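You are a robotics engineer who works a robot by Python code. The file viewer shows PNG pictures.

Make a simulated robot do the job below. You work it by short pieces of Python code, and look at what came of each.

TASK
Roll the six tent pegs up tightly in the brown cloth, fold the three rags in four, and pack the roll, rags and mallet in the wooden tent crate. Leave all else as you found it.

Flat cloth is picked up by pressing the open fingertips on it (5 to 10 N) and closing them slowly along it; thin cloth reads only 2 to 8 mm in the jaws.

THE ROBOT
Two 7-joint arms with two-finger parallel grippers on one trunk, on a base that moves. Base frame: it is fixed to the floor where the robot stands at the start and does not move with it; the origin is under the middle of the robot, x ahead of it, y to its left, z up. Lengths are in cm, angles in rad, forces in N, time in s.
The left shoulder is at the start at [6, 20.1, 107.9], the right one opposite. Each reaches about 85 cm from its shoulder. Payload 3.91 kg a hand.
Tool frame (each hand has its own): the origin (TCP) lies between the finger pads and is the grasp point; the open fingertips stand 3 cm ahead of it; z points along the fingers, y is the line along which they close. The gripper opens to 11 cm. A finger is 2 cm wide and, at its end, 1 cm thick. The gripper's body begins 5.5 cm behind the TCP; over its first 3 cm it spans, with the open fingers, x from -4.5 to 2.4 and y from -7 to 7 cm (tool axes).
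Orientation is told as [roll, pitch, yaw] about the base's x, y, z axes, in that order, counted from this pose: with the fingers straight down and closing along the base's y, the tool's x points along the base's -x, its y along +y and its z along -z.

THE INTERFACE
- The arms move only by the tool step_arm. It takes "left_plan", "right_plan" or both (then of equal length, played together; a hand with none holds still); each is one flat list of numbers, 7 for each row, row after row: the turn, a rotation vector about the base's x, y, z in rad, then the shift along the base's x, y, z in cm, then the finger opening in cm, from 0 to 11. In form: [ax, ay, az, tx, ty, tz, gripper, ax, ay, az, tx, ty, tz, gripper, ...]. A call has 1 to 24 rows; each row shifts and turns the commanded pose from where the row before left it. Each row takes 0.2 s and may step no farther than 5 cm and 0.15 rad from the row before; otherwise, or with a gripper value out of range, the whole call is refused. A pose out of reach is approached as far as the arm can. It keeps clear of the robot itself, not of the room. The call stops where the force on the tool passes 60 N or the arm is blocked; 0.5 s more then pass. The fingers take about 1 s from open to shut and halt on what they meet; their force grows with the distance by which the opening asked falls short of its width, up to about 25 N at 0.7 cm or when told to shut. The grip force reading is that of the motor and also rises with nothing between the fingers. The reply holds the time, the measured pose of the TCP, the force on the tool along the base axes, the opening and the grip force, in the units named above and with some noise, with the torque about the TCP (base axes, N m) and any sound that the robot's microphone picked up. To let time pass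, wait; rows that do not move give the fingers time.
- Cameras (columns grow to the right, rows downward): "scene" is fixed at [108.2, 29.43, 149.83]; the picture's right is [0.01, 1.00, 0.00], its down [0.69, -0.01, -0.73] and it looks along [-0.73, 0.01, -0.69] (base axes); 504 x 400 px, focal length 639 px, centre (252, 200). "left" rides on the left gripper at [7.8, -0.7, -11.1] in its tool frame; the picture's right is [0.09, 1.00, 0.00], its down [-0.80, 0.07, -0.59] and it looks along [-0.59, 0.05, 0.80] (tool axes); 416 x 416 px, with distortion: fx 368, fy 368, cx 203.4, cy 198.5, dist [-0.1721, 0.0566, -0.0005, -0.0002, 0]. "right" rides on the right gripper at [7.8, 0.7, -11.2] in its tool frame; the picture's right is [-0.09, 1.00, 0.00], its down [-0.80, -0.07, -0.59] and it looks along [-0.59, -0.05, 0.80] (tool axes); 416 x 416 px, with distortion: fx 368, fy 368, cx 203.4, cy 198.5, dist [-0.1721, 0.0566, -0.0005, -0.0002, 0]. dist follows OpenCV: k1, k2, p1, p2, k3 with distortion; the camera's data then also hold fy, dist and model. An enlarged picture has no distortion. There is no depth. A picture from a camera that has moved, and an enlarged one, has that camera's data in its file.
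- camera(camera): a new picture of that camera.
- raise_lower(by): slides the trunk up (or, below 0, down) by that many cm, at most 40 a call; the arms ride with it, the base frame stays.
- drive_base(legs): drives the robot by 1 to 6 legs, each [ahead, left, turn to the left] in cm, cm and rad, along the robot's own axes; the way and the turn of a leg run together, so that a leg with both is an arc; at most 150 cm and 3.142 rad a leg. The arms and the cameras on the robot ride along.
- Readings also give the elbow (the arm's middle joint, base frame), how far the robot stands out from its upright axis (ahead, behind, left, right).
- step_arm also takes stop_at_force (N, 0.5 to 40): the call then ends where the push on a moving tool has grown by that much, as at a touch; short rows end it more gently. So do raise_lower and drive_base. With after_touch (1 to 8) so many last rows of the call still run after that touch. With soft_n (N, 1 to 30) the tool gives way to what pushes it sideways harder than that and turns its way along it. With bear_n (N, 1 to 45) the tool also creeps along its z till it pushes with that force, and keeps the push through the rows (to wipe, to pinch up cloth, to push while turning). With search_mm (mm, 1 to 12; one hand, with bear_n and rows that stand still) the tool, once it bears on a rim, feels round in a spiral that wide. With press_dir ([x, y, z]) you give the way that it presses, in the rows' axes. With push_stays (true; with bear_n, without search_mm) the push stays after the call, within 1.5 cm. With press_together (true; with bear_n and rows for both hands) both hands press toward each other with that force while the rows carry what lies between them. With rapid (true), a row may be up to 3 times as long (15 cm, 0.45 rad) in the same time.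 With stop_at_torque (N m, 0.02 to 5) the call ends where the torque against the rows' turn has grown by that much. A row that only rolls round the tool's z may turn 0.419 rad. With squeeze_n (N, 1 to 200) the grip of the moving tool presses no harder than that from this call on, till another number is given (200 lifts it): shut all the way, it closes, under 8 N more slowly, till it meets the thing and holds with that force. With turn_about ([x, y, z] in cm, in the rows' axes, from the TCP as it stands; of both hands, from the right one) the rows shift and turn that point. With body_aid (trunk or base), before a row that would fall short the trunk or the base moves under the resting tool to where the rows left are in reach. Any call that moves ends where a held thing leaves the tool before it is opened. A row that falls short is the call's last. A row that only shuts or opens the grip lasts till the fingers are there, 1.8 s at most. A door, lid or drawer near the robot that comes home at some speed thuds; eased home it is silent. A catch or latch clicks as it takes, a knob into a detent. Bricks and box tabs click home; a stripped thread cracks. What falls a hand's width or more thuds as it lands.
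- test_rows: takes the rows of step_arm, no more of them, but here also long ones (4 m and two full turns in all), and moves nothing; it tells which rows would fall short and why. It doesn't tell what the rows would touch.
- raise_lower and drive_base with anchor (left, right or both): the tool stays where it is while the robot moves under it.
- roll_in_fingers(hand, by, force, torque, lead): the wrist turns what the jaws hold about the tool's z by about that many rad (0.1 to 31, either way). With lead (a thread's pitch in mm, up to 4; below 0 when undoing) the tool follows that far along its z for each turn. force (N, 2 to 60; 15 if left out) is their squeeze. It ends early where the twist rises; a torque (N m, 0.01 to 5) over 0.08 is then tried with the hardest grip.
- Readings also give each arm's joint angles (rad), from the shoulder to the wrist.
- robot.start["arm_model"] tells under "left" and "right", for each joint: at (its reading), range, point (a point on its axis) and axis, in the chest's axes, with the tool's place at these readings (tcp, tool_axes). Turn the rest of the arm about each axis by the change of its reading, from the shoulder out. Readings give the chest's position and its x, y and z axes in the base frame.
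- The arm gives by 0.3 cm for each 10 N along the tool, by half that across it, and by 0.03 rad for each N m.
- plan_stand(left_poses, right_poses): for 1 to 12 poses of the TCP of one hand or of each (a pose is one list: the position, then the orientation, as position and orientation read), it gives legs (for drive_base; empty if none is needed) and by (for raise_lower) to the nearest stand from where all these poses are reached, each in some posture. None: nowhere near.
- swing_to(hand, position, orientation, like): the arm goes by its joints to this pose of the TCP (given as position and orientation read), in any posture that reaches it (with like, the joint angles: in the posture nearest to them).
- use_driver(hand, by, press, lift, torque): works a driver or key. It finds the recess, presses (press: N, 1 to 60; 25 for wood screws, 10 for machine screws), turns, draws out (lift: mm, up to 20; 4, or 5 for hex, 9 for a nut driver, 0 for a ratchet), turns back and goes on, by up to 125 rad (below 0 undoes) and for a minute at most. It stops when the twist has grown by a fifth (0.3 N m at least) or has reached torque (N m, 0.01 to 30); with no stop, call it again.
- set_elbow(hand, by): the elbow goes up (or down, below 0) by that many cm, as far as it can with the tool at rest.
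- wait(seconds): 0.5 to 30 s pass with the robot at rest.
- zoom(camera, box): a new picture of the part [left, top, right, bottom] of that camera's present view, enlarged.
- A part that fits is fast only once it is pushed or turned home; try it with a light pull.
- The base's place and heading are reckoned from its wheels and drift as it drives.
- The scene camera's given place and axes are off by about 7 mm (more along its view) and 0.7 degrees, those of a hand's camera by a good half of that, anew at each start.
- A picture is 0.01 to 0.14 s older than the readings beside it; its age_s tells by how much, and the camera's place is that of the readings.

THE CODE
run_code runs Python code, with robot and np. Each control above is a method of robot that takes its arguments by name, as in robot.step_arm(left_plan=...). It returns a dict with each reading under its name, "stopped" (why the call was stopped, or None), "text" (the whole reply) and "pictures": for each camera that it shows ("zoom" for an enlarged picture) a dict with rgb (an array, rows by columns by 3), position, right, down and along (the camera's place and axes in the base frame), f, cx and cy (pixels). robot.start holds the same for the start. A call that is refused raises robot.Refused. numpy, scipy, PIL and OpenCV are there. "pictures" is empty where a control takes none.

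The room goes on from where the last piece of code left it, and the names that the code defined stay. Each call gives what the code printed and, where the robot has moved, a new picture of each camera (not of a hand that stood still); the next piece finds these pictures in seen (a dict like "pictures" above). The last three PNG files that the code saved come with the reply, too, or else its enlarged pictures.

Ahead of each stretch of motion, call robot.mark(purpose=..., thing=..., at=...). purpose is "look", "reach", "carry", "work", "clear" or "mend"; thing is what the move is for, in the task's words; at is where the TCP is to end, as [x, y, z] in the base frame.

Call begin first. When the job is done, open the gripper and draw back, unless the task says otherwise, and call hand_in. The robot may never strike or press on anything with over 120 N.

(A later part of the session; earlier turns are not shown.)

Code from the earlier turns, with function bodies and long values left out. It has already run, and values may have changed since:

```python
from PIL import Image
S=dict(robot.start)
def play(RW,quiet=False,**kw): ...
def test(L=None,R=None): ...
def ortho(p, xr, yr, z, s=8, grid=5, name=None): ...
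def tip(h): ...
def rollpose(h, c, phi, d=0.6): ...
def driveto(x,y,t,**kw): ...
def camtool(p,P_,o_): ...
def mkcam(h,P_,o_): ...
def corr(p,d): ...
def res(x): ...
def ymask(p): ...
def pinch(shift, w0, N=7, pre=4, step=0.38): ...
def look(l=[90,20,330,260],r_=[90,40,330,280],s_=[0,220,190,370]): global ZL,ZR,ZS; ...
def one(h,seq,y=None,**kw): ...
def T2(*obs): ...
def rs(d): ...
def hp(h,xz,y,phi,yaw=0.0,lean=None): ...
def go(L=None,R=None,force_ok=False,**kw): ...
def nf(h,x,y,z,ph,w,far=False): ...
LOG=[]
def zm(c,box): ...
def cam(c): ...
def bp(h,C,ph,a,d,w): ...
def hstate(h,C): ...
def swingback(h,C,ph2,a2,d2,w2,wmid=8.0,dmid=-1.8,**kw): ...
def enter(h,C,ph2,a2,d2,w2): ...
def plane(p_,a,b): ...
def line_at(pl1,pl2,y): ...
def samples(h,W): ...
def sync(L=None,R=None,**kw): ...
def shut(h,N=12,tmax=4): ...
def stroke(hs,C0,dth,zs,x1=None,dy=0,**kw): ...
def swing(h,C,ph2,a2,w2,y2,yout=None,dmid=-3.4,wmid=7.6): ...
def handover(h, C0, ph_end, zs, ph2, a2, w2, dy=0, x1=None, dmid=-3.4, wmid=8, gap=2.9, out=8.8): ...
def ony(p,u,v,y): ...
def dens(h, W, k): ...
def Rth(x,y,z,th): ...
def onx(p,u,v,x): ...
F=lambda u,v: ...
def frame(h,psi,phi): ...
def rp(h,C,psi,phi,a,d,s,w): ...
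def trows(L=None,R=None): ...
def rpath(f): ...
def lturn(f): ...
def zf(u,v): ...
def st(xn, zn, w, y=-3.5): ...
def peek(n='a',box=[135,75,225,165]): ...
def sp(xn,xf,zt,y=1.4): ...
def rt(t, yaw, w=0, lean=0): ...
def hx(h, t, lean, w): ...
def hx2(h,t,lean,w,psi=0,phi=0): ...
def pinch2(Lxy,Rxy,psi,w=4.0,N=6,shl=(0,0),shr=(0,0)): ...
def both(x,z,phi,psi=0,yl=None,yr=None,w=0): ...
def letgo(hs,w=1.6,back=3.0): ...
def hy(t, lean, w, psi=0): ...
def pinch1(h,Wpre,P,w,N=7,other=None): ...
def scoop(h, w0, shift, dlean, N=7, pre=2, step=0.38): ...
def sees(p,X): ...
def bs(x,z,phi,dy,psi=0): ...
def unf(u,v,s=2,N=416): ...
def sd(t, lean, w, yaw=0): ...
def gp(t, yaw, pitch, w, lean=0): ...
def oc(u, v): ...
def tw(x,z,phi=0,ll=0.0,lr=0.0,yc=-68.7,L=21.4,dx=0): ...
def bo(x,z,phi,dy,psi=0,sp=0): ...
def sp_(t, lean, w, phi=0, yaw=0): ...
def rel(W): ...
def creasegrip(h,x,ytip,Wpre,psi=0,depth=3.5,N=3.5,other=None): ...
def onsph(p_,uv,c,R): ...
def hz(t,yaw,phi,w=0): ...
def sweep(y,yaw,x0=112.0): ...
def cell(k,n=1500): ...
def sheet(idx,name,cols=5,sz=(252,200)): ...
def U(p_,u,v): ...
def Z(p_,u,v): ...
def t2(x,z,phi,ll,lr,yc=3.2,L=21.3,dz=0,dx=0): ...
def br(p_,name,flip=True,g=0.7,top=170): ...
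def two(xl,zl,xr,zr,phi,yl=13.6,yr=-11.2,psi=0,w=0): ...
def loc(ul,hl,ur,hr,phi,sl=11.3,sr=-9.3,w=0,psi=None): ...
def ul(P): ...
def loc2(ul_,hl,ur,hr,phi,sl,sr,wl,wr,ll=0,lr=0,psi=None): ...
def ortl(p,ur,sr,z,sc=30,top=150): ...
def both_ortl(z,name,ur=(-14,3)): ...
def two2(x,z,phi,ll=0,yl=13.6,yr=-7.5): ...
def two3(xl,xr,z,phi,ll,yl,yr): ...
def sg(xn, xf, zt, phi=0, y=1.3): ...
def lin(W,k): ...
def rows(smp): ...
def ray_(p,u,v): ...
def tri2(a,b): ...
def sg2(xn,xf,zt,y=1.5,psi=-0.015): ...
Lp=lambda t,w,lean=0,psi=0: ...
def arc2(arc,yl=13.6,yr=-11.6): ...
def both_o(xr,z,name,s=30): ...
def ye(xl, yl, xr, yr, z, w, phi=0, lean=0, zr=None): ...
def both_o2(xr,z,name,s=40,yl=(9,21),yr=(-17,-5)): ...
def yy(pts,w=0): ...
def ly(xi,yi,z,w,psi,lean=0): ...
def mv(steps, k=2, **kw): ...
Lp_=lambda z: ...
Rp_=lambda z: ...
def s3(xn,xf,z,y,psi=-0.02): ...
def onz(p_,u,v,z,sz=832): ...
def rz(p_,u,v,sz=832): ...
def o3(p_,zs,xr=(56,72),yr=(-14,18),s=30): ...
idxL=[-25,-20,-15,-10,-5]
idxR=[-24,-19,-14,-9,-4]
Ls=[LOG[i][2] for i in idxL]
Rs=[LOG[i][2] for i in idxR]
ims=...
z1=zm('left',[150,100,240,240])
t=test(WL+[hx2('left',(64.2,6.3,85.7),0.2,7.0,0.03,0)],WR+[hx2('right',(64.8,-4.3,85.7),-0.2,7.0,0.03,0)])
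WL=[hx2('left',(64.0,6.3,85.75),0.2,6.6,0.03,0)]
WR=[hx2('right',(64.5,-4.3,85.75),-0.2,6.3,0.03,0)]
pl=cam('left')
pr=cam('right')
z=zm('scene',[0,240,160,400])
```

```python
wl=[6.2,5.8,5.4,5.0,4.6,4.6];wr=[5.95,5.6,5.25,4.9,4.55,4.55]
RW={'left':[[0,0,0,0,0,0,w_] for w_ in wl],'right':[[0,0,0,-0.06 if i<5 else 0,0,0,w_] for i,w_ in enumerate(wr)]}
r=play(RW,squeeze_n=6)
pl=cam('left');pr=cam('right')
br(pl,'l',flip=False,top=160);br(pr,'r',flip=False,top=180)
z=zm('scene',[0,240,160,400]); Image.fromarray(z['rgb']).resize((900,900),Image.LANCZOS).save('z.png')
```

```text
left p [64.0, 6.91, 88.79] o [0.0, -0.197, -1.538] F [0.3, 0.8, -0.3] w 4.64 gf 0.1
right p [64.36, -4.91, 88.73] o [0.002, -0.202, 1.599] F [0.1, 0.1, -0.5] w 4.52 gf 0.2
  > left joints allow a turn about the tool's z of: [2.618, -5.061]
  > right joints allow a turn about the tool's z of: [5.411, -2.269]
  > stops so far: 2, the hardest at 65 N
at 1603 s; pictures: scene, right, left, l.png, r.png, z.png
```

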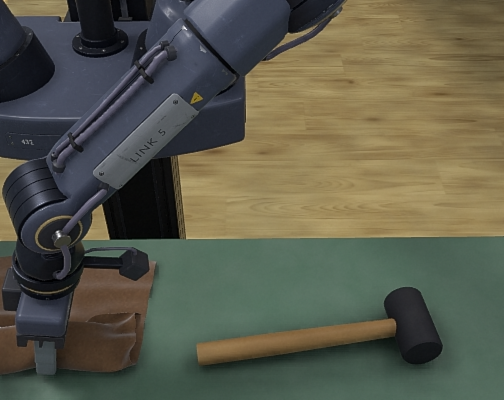

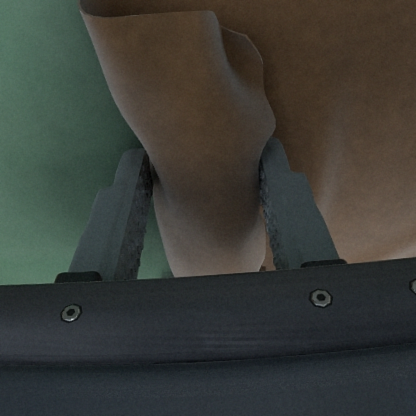

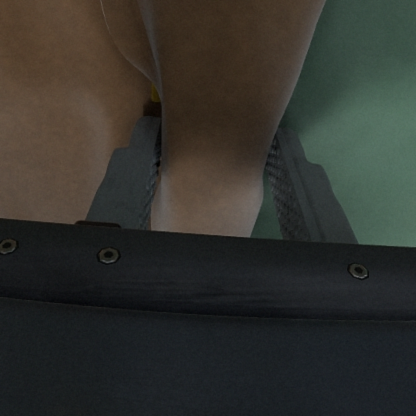

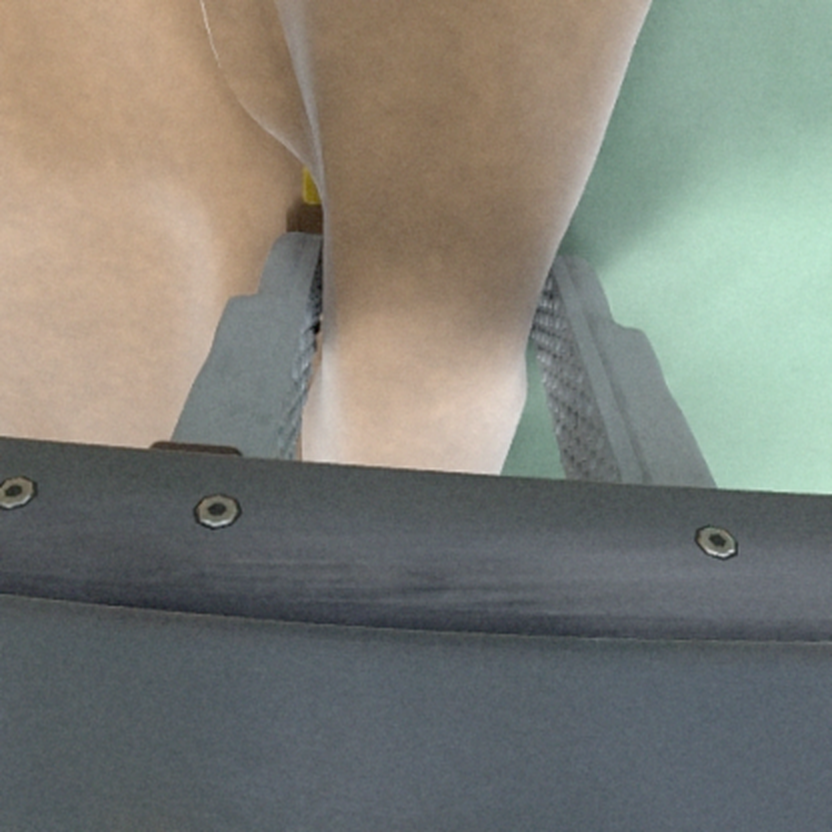

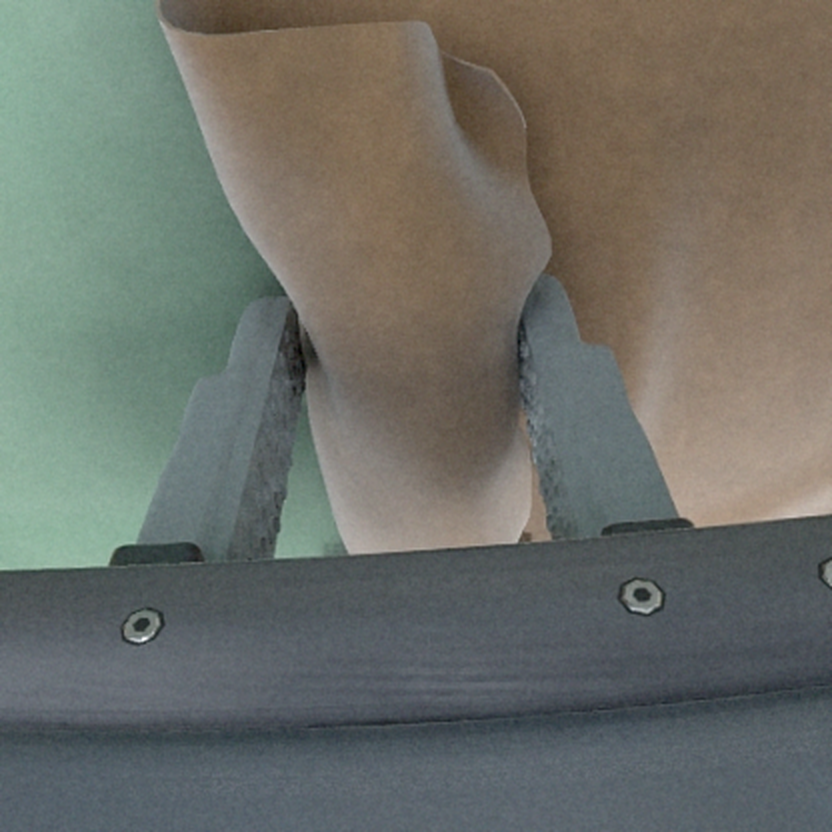

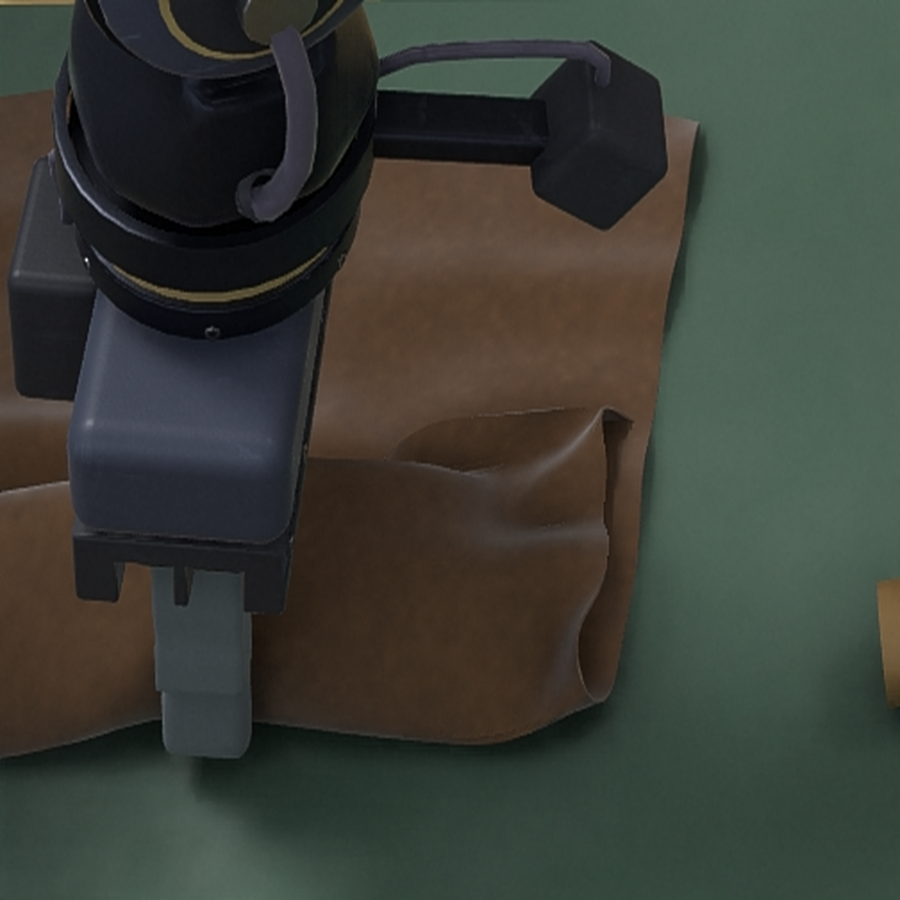

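```python
RW={'left':[[0,0,0,0,0,0,w_] for w_ in [4.25,3.9,3.9]],'right':[[0,0,0,-0.04,0,0,w_] for w_ in [4.2,3.85,3.85]]}
r=play(RW,squeeze_n=4)
pl=cam('left');pr=cam('right')
br(pl,'l',flip=False,top=160);br(pr,'r',flip=False,top=180)
z=zm('scene',[0,240,160,400]); Image.fromarray(z['rgb']).resize((900,900),Image.LANCZOS).save('z.png')
```

```text
left p [64.04, 6.93, 88.77] o [0.0, -0.204, -1.539] F [-0.1, 0.6, 0.0] w 3.83 gf 3.3
right p [64.24, -4.93, 88.72] o [0.003, -0.204, 1.6] F [0.5, 0.0, -0.7] w 3.86 gf 0.7
  > left joints allow a turn about the tool's z of: [2.618, -5.061]
  > right joints allow a turn about the tool's z of: [5.411, -2.269]
  > stops so far: 2, the hardest at 65 N
at 1606 s; pictures: scene, right, left, l.png, r.png, z.png
```

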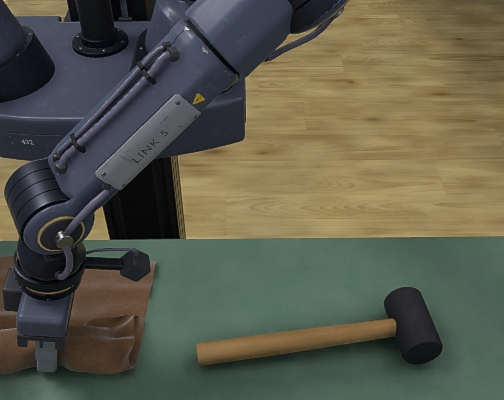

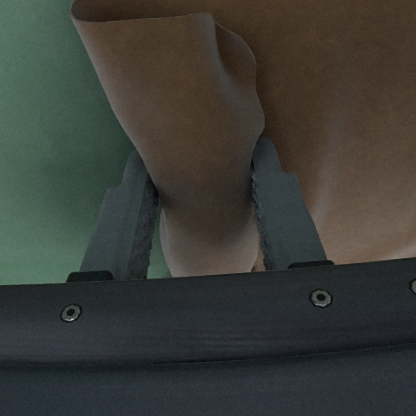

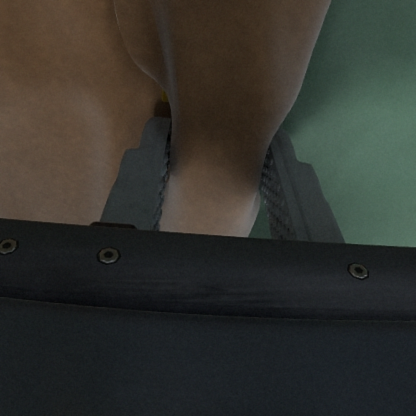

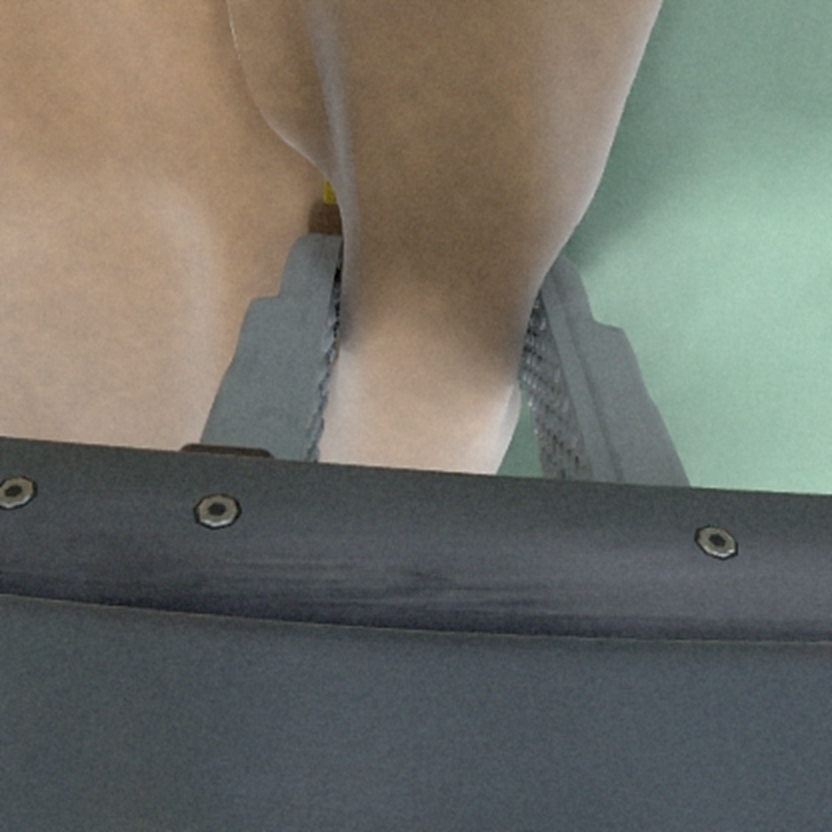

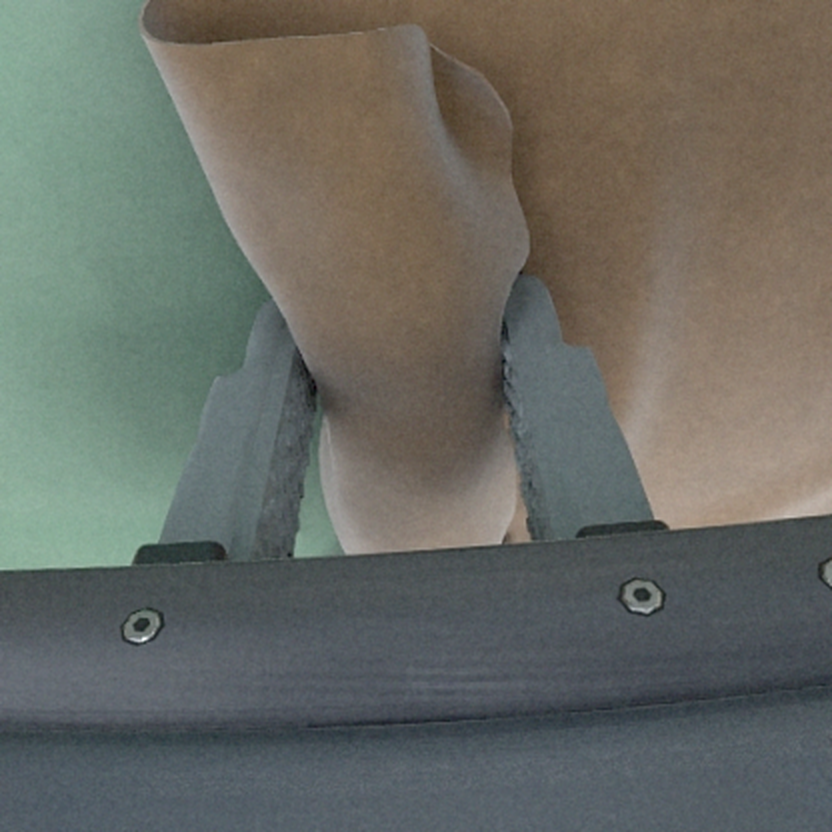

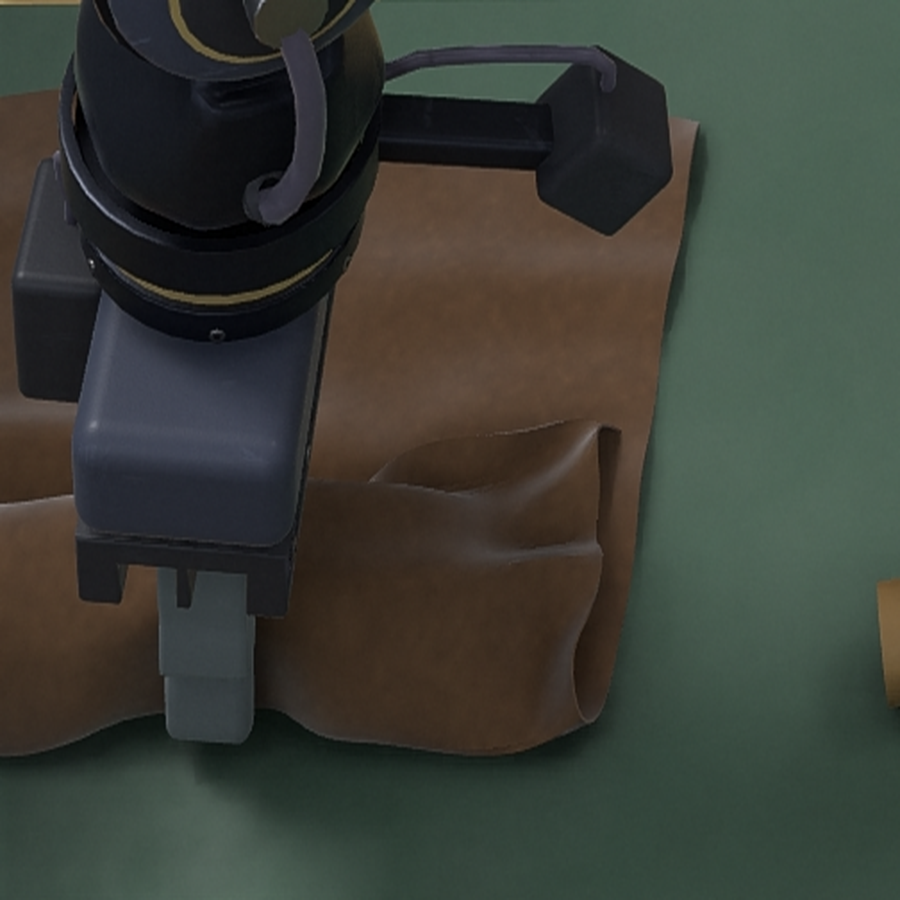

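```python
robot.mark(purpose='clear',thing='tent pegs in the brown cloth',at=[62.6,7.5,94])
ws=[4.3,4.8,5.3,5.8,6.3,6.8,7.2,7.2,7.2,7.2]
sh=[0,0,0,-0.2,-0.24,-0.24,-0.24,-0.24,-0.2,-0.1]
RW={h:[[0,0,0,s_,0,0.03,w_] for s_,w_ in zip(sh,ws)] for h in ('left','right')}
r=play(RW,squeeze_n=200)
pl=cam('left');pr=cam('right')
br(pl,'l',flip=False,top=160);br(pr,'r',flip=False,top=180)
z=zm('scene',[0,240,160,400]); Image.fromarray(z['rgb']).resize((900,900),Image.LANCZOS).save('z.png')
```

```text
left p [62.6, 6.87, 89.08] o [-0.005, -0.199, -1.539] F [0.4, 0.9, -0.4] w 7.22 gf 0.1
right p [62.73, -4.94, 89.0] o [0.0, -0.204, 1.6] F [0.5, 0.0, -0.6] w 7.16 gf 0.5
  > left joints allow a turn about the tool's z of: [2.618, -5.061]
  > right joints allow a turn about the tool's z of: [5.411, -2.443]
  > stops so far: 2, the hardest at 65 N
at 1623 s; pictures: scene, right, left, l.png, r.png, z.png
```

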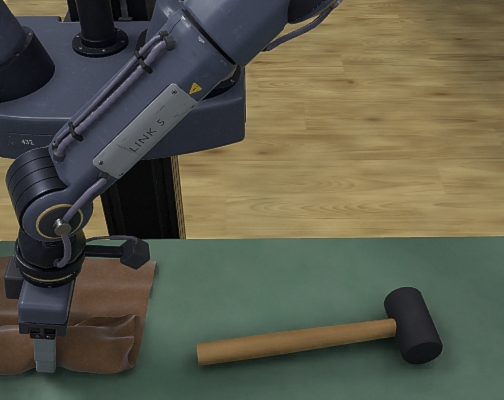

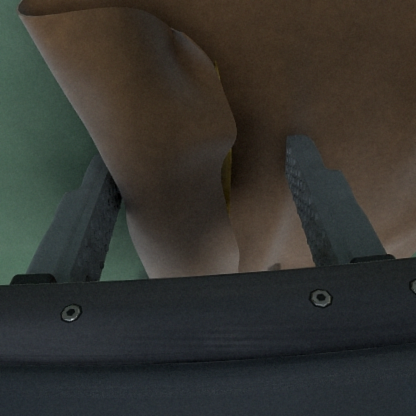

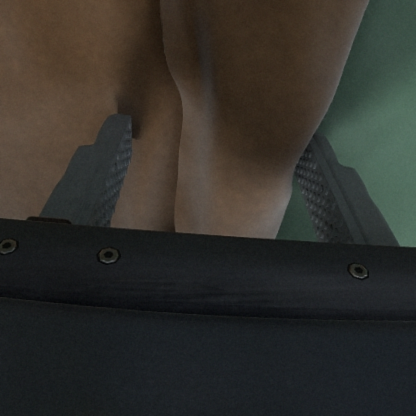

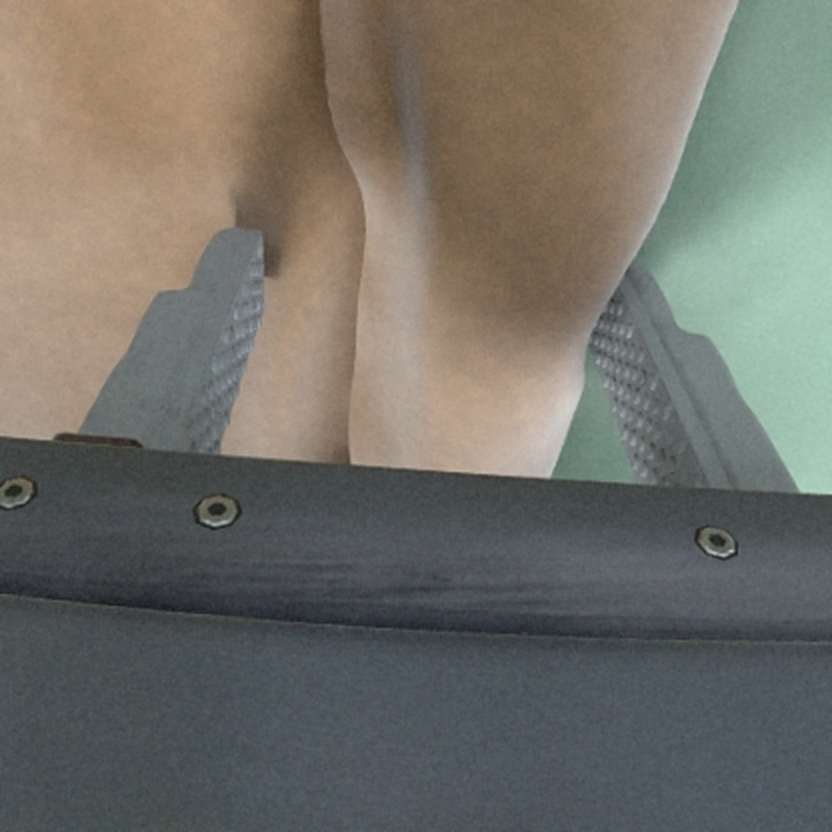

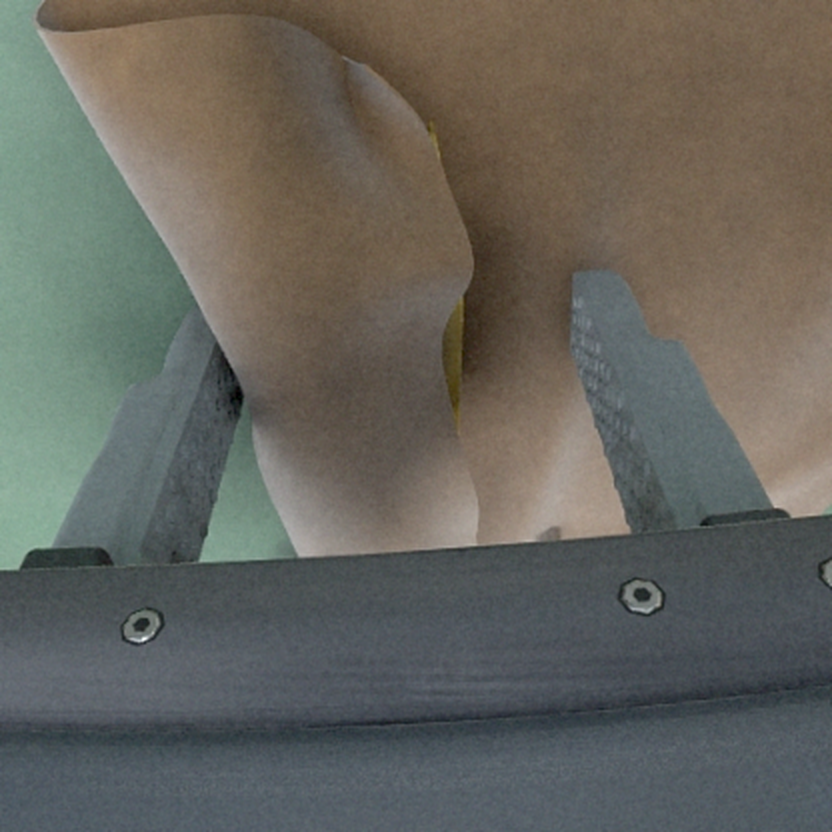

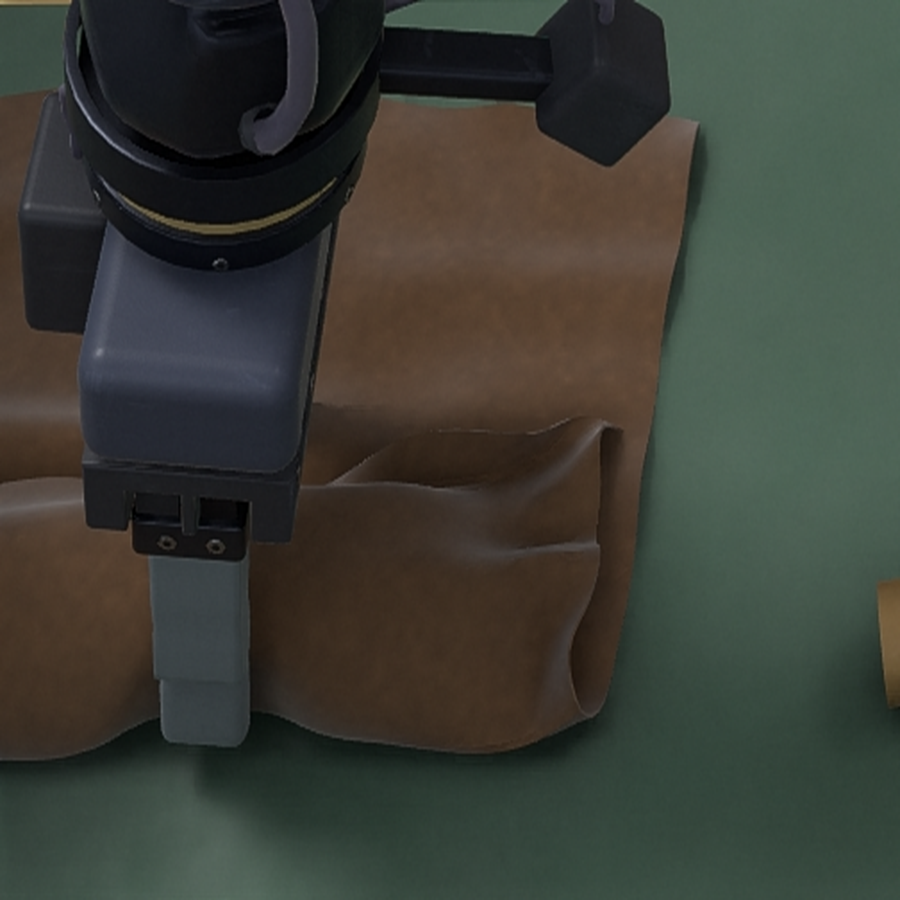

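```python
robot.mark(purpose='work',thing='tent pegs in the brown cloth',at=[67.2,6.9,88.8])
st=[(0.6,-0.05),(0.8,-0.1),(0.7,-0.1),(0.5,-0.03),(0.4,0),(0.3,0),(0.3,0),(0.3,0),(0.25,0),(0.25,0),(0.15,0)]
RW={h:[[0,0,0,dx,0,dz,7.2] for dx,dz in st] for h in ('left','right')}
r=play(RW)
print(tip('left'),tip('right'))
pl=cam('left');pr=cam('right')
br(pl,'l',flip=False,top=160);br(pr,'r',flip=False,top=180)
z=zm('scene',[0,240,160,400]); Image.fromarray(z['rgb']).resize((900,900),Image.LANCZOS).save('z.png')
```

```text
left p [67.15, 6.87, 88.76] o [-0.007, -0.199, -1.538] F [0.0, 0.8, -0.3] w 7.25 gf 0.5
right p [67.3, -4.89, 88.74] o [0.0, -0.206, 1.6] F [0.0, 0.1, -0.2] w 7.16 gf 0.2
  > left joints allow a turn about the tool's z of: [2.618, -4.887]
  > right joints allow a turn about the tool's z of: [5.236, -2.269]
  > stops so far: 2, the hardest at 65 N
[67.148  6.277 85.819] [67.282 -4.277 85.803]
at 1626 s; pictures: scene, right, left, l.png, r.png, z.png
```

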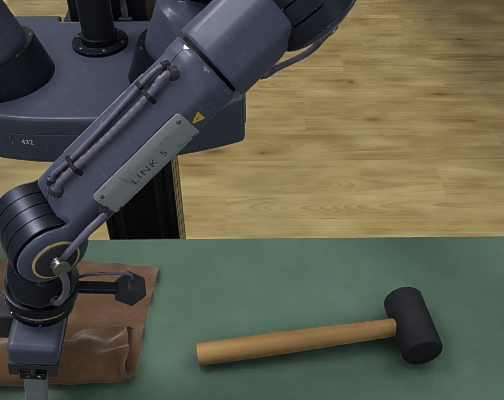

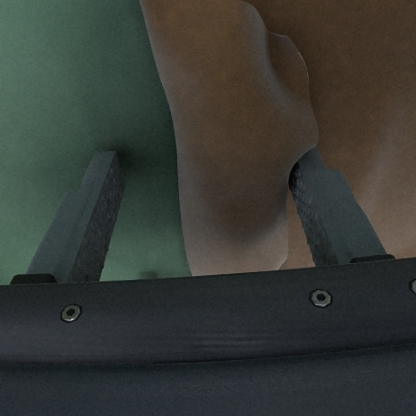

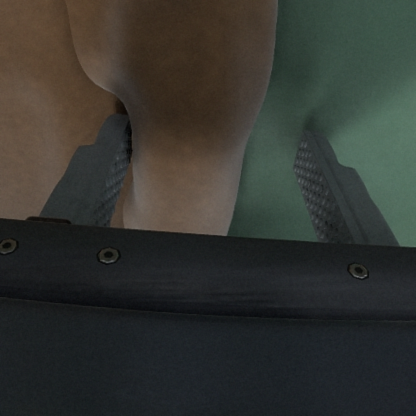

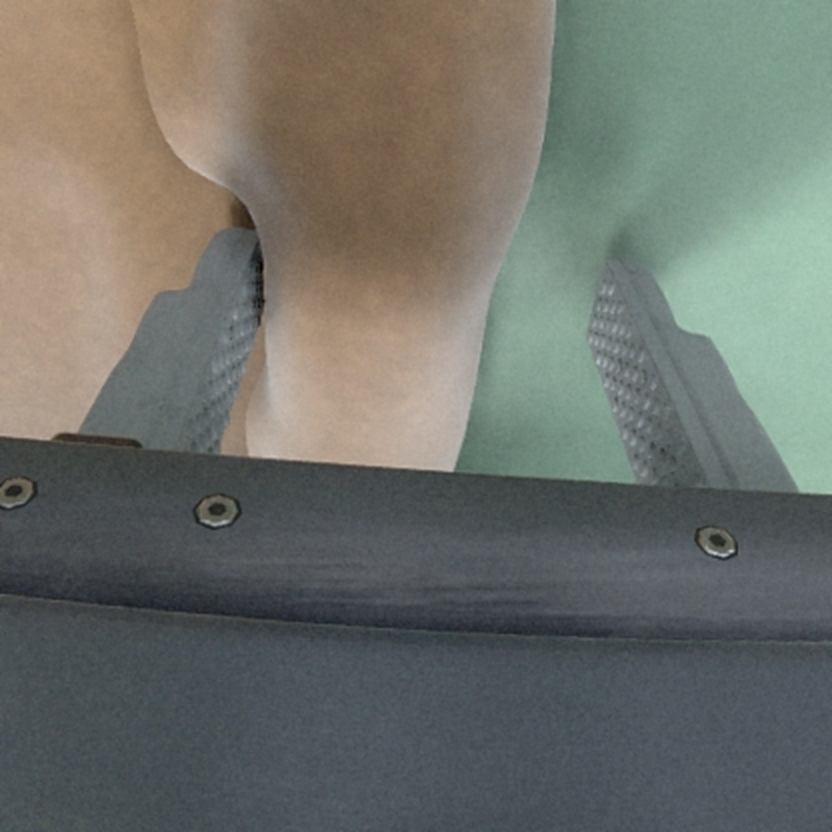

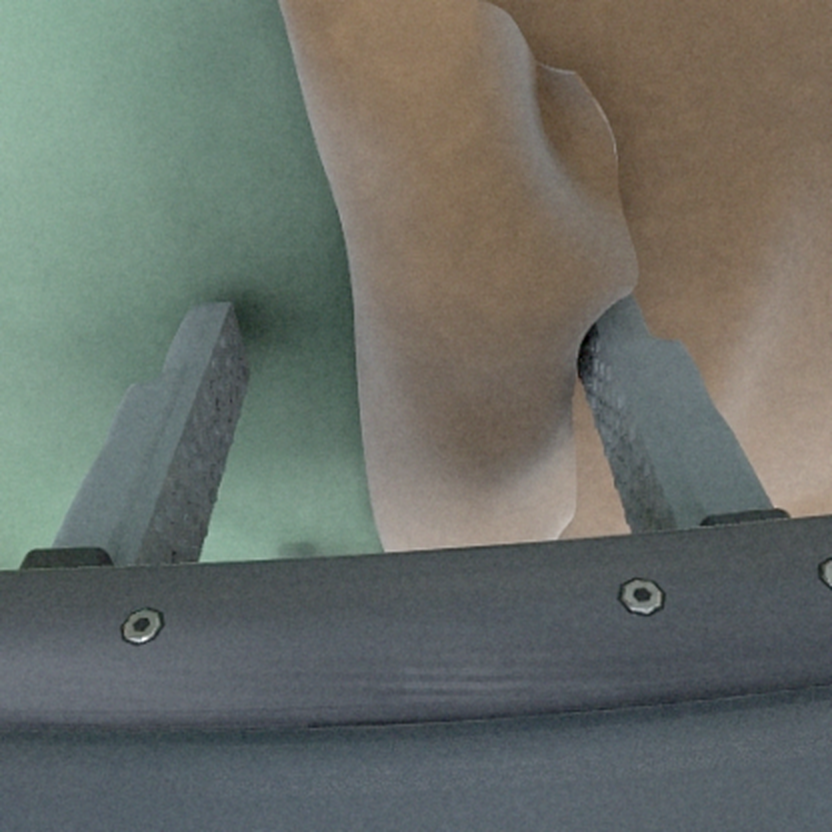

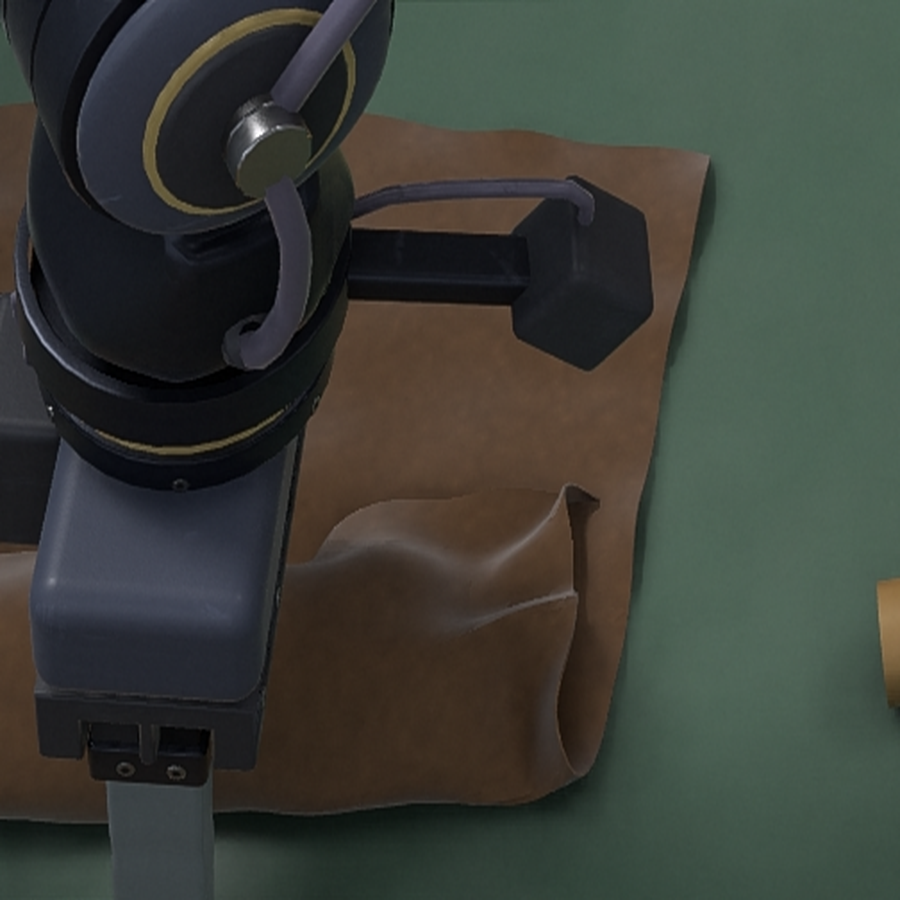

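```python
robot.mark(purpose='reach',thing='brown cloth',at=[52,14.3,93.5])
WL=[hx2('left',(65.6,6.3,86.1),0.2,8.0,0.03),hx2('left',(65.4,6.6,90.6),0.2,8.0,0.03),hx2('left',(59,10.5,92),0.1,6,0),hx2('left',(52.5,14.3,91),0,4.5,0)]
WR=[hx2('right',(65.9,-4.3,86.1),-0.2,8.0,0.03),hx2('right',(65.7,-4.6,90.6),-0.2,8.0,0.03),hx2('right',(59,-7.5,92),-0.1,6,0),hx2('right',(52.5,-10,91),0,4.5,0)]
t=test(WL,WR)
if 'every row is in reach' in t['text']:
    go(WL,WR,v=2.0)
    print(tip('left'),tip('right'))
    pl=cam('left');pr=cam('right')
    br(pl,'l',flip=False,top=200);br(pr,'r',flip=False,top=200)
    both_o((44,68),85.3,'o')
```

```text
every row is in reach
left p [52.46, 14.35, 94.07] o [0.005, -0.005, -1.567] F [0.7, 1.0, 0.3] w 4.47 gf 0.1
right p [52.46, -9.97, 94.07] o [0.0, 0.005, 1.571] F [0.6, -0.6, -0.7] w 4.49 gf 0.0
  > left joints allow a turn about the tool's z of: [2.967, -5.236]
  > right joints allow a turn about the tool's z of: [5.585, -2.618]
  > stops so far: 2, the hardest at 65 N
[52.475 14.335 91.07 ] [52.46  -9.985 91.07 ]
at 1628 s; pictures: scene, right, left, l.png, r.png, o.png
```

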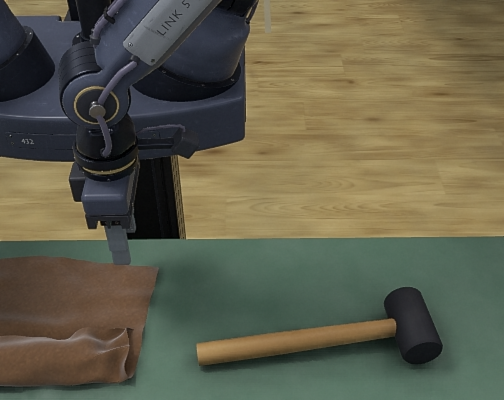

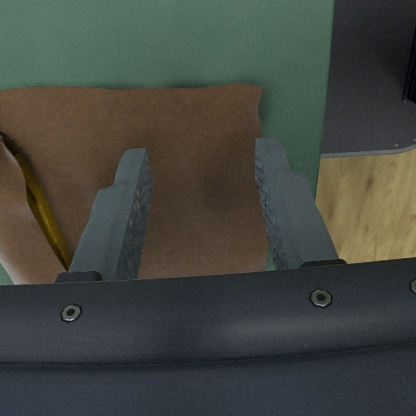

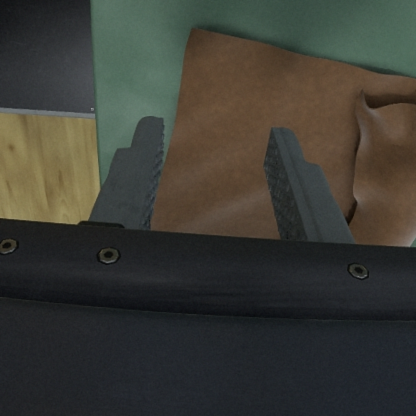

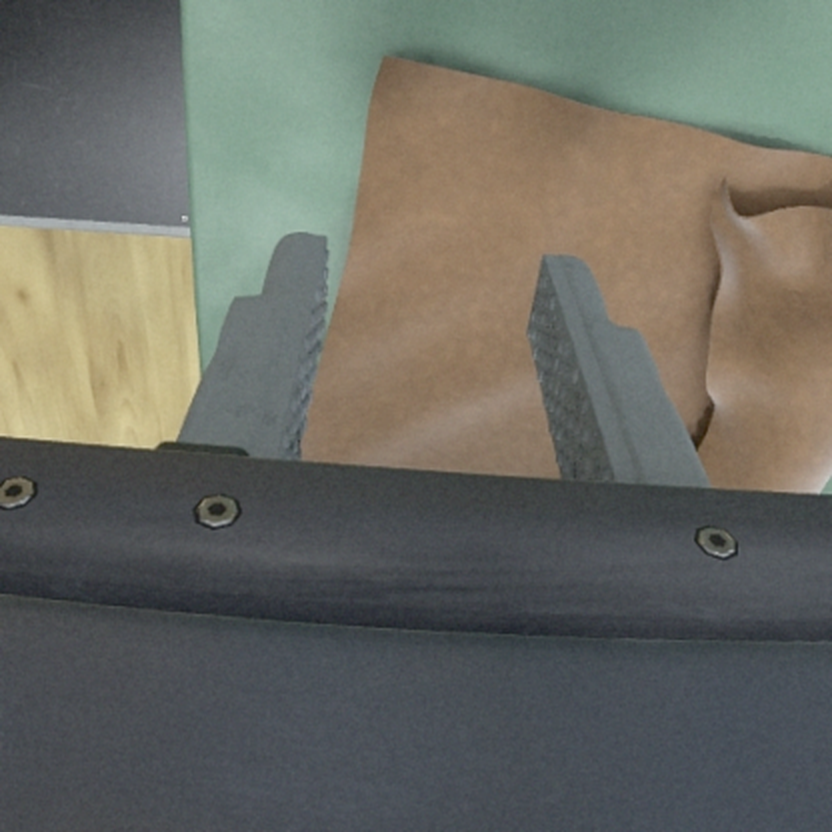

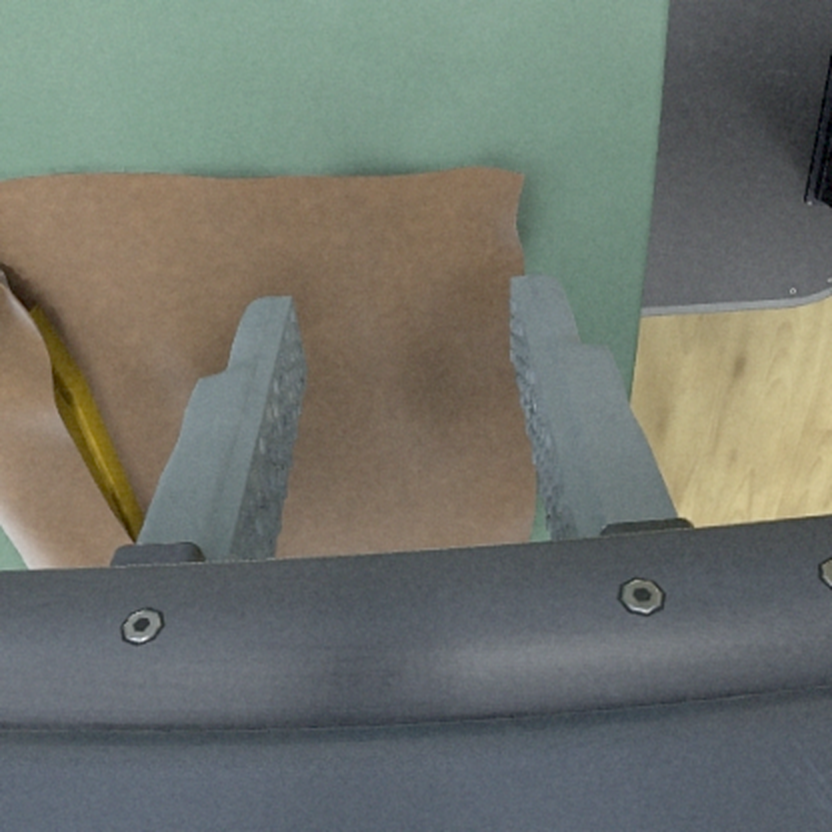

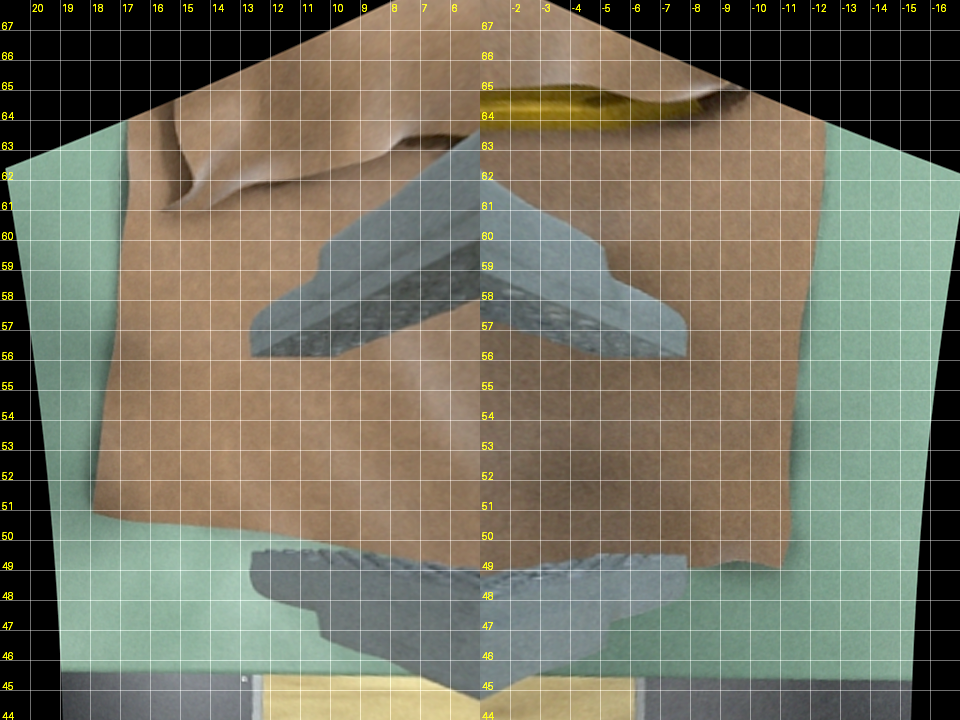

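```python
robot.mark(purpose='reach',thing='brown cloth',at=[51.6,15.2,88.2])
w=4.2
Lc=(51.6,15.1);Rc=(50.3,-9.4)
go([hx2('left',(*Lc,88),0,w),hx2('left',(*Lc,85.9),0,w)],[hx2('right',(*Rc,88),0,w),hx2('right',(*Rc,85.9),0,w)],v=2,quiet=True,squeeze_n=200)
go([hx2('left',(*Lc,85.2),0,w)],[hx2('right',(*Rc,85.2),0,w)],v=0.4,stop_at_force=3)
print(tip('left'),tip('right'))
pl=cam('left');pr=cam('right')
a=zm('left',[110,40,330,260]); br(a,'l',flip=False,top=200)
b=zm('right',[90,60,310,280]); br(b,'r',flip=False,top=220)
both_o((46,58),85.3,'o')
```

```text
left p [51.64, 15.03, 88.28] o [-0.005, 0.005, -1.567] F [0.7, 0.9, 0.2] w 4.15 gf 0.0
right p [50.37, -9.44, 88.22] o [0.002, -0.004, 1.573] F [0.3, -0.2, -0.6] w 4.21 gf 0.0
  > left joints allow a turn about the tool's z of: [2.967, -5.236]
  > right joints allow a turn about the tool's z of: [5.585, -2.793]
  > stops so far: 2, the hardest at 65 N
[51.625 15.045 85.28 ] [50.364 -9.428 85.22 ]
at 1630 s; pictures: scene, right, left, l.png, r.png, o.png
```

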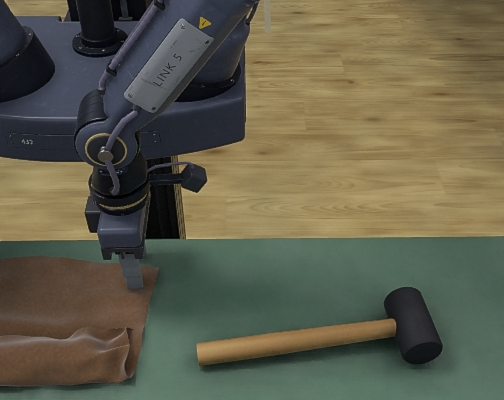

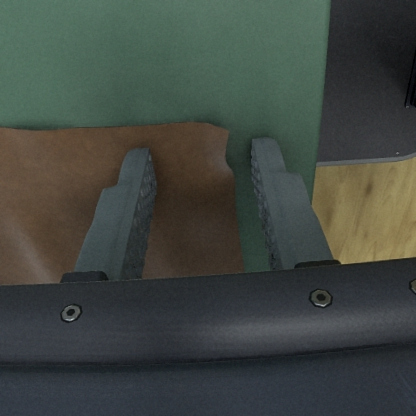

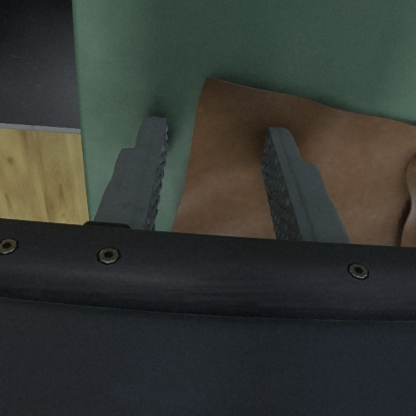

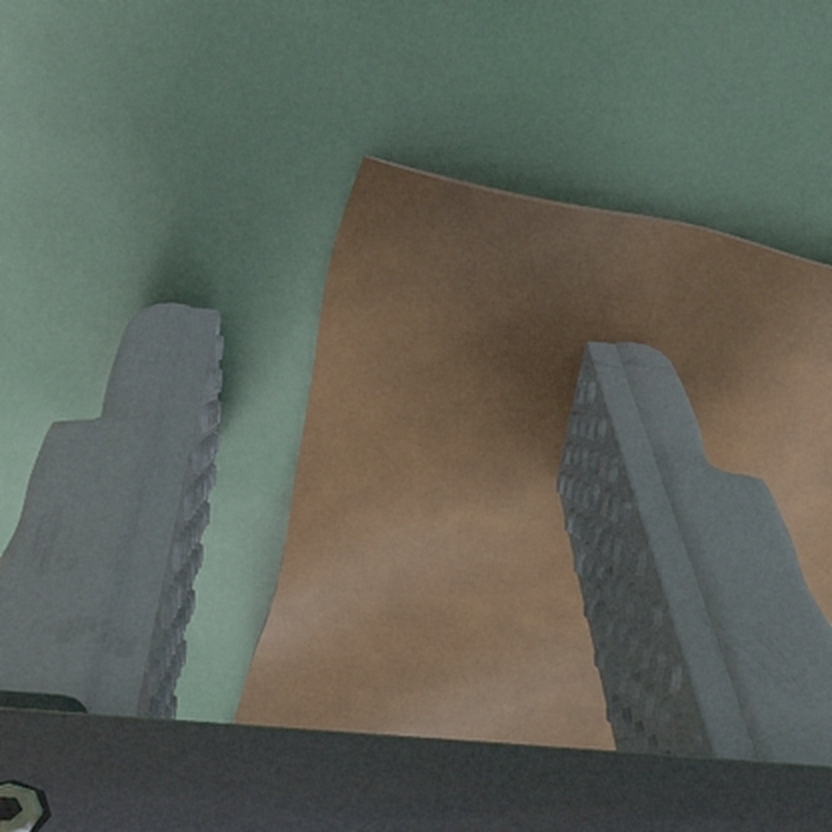

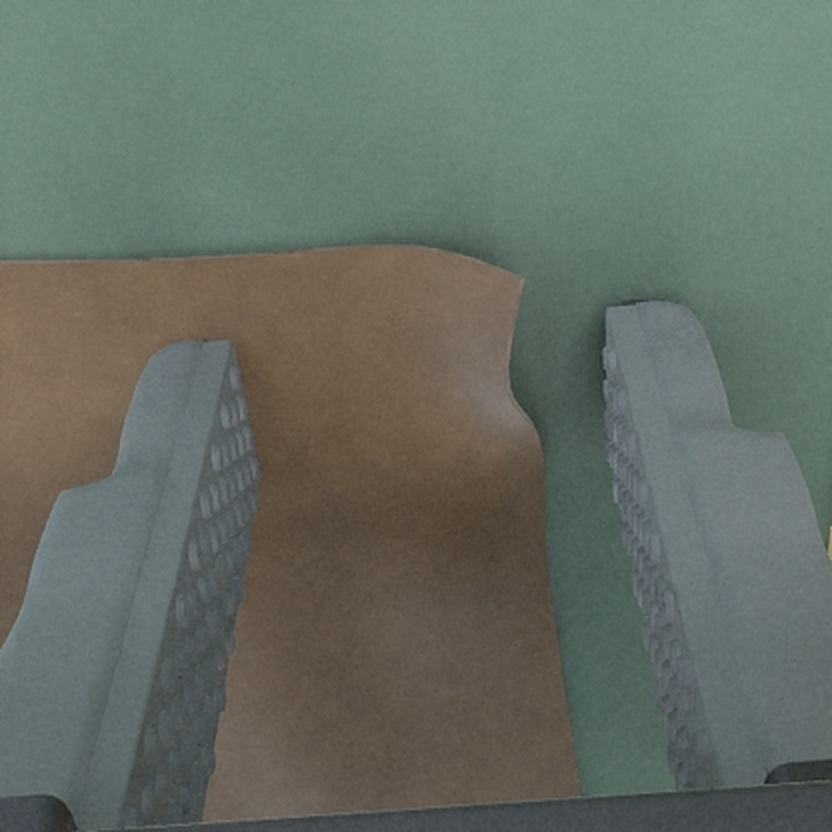

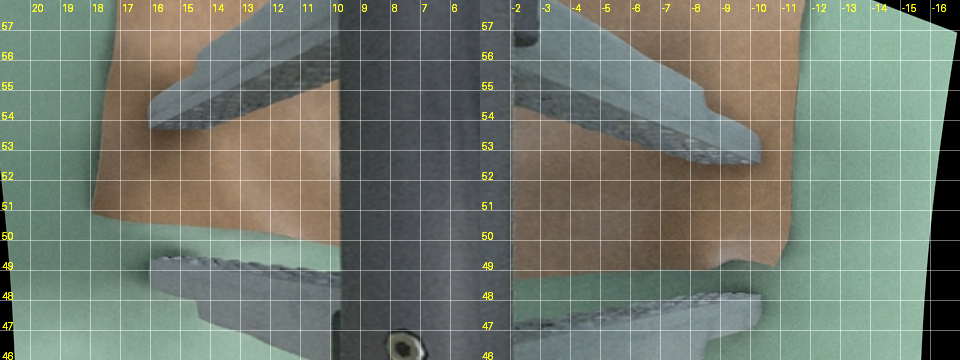

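```python
robot.mark(purpose='work',thing='brown cloth',at=[53.7,15.1,88.2])
r=pinch({'left':(2.1,0),'right':(2.1,0)},4.2,N=6,pre=2)
if min(S['left_grasp_force'],S['right_grasp_force'])<12: r=play({'left':[[0]*7],'right':[[0]*7]},squeeze_n=20)
print(tip('left'),tip('right'))
pl=cam('left');pr=cam('right')
a=zm('left',[90,50,320,280]); br(a,'l',flip=False,top=180)
b=zm('right',[90,50,320,280]); br(b,'r',flip=False,top=200)
z=zm('scene',[0,220,180,400]); Image.fromarray(z['rgb']).resize((900,900),Image.LANCZOS).save('z.png')
```

```text
left p [53.67, 15.01, 88.13] o [0.0, 0.0, -1.567] F [-0.9, 0.2, 6.5] w 0.2 gf 21.6
right p [52.42, -9.36, 88.16] o [0.0, 0.003, 1.573] F [-0.3, 0.0, 3.6] w 0.2 gf 9.2
  > left joints allow a turn about the tool's z of: [2.793, -5.236]
  > right joints allow a turn about the tool's z of: [5.585, -2.618]
  > stops so far: 2, the hardest at 65 N
left p [53.67, 15.01, 88.14] o [0.0, 0.0, -1.567] F [-0.4, -0.1, 5.0] w 0.2 gf 22.0
right p [52.42, -9.36, 88.16] o [0.0, 0.002, 1.574] F [-0.5, -0.2, 4.9] w 0.17 gf 24.9
  > left joints allow a turn about the tool's z of: [2.793, -5.236]
  > right joints allow a turn about the tool's z of: [5.585, -2.618]
  > stops so far: 2, the hardest at 65 N
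[53.67 15.01 85.14] [52.42  -9.366 85.16 ]
at 1634 s; pictures: scene, right, left, l.png, r.png, z.png
```

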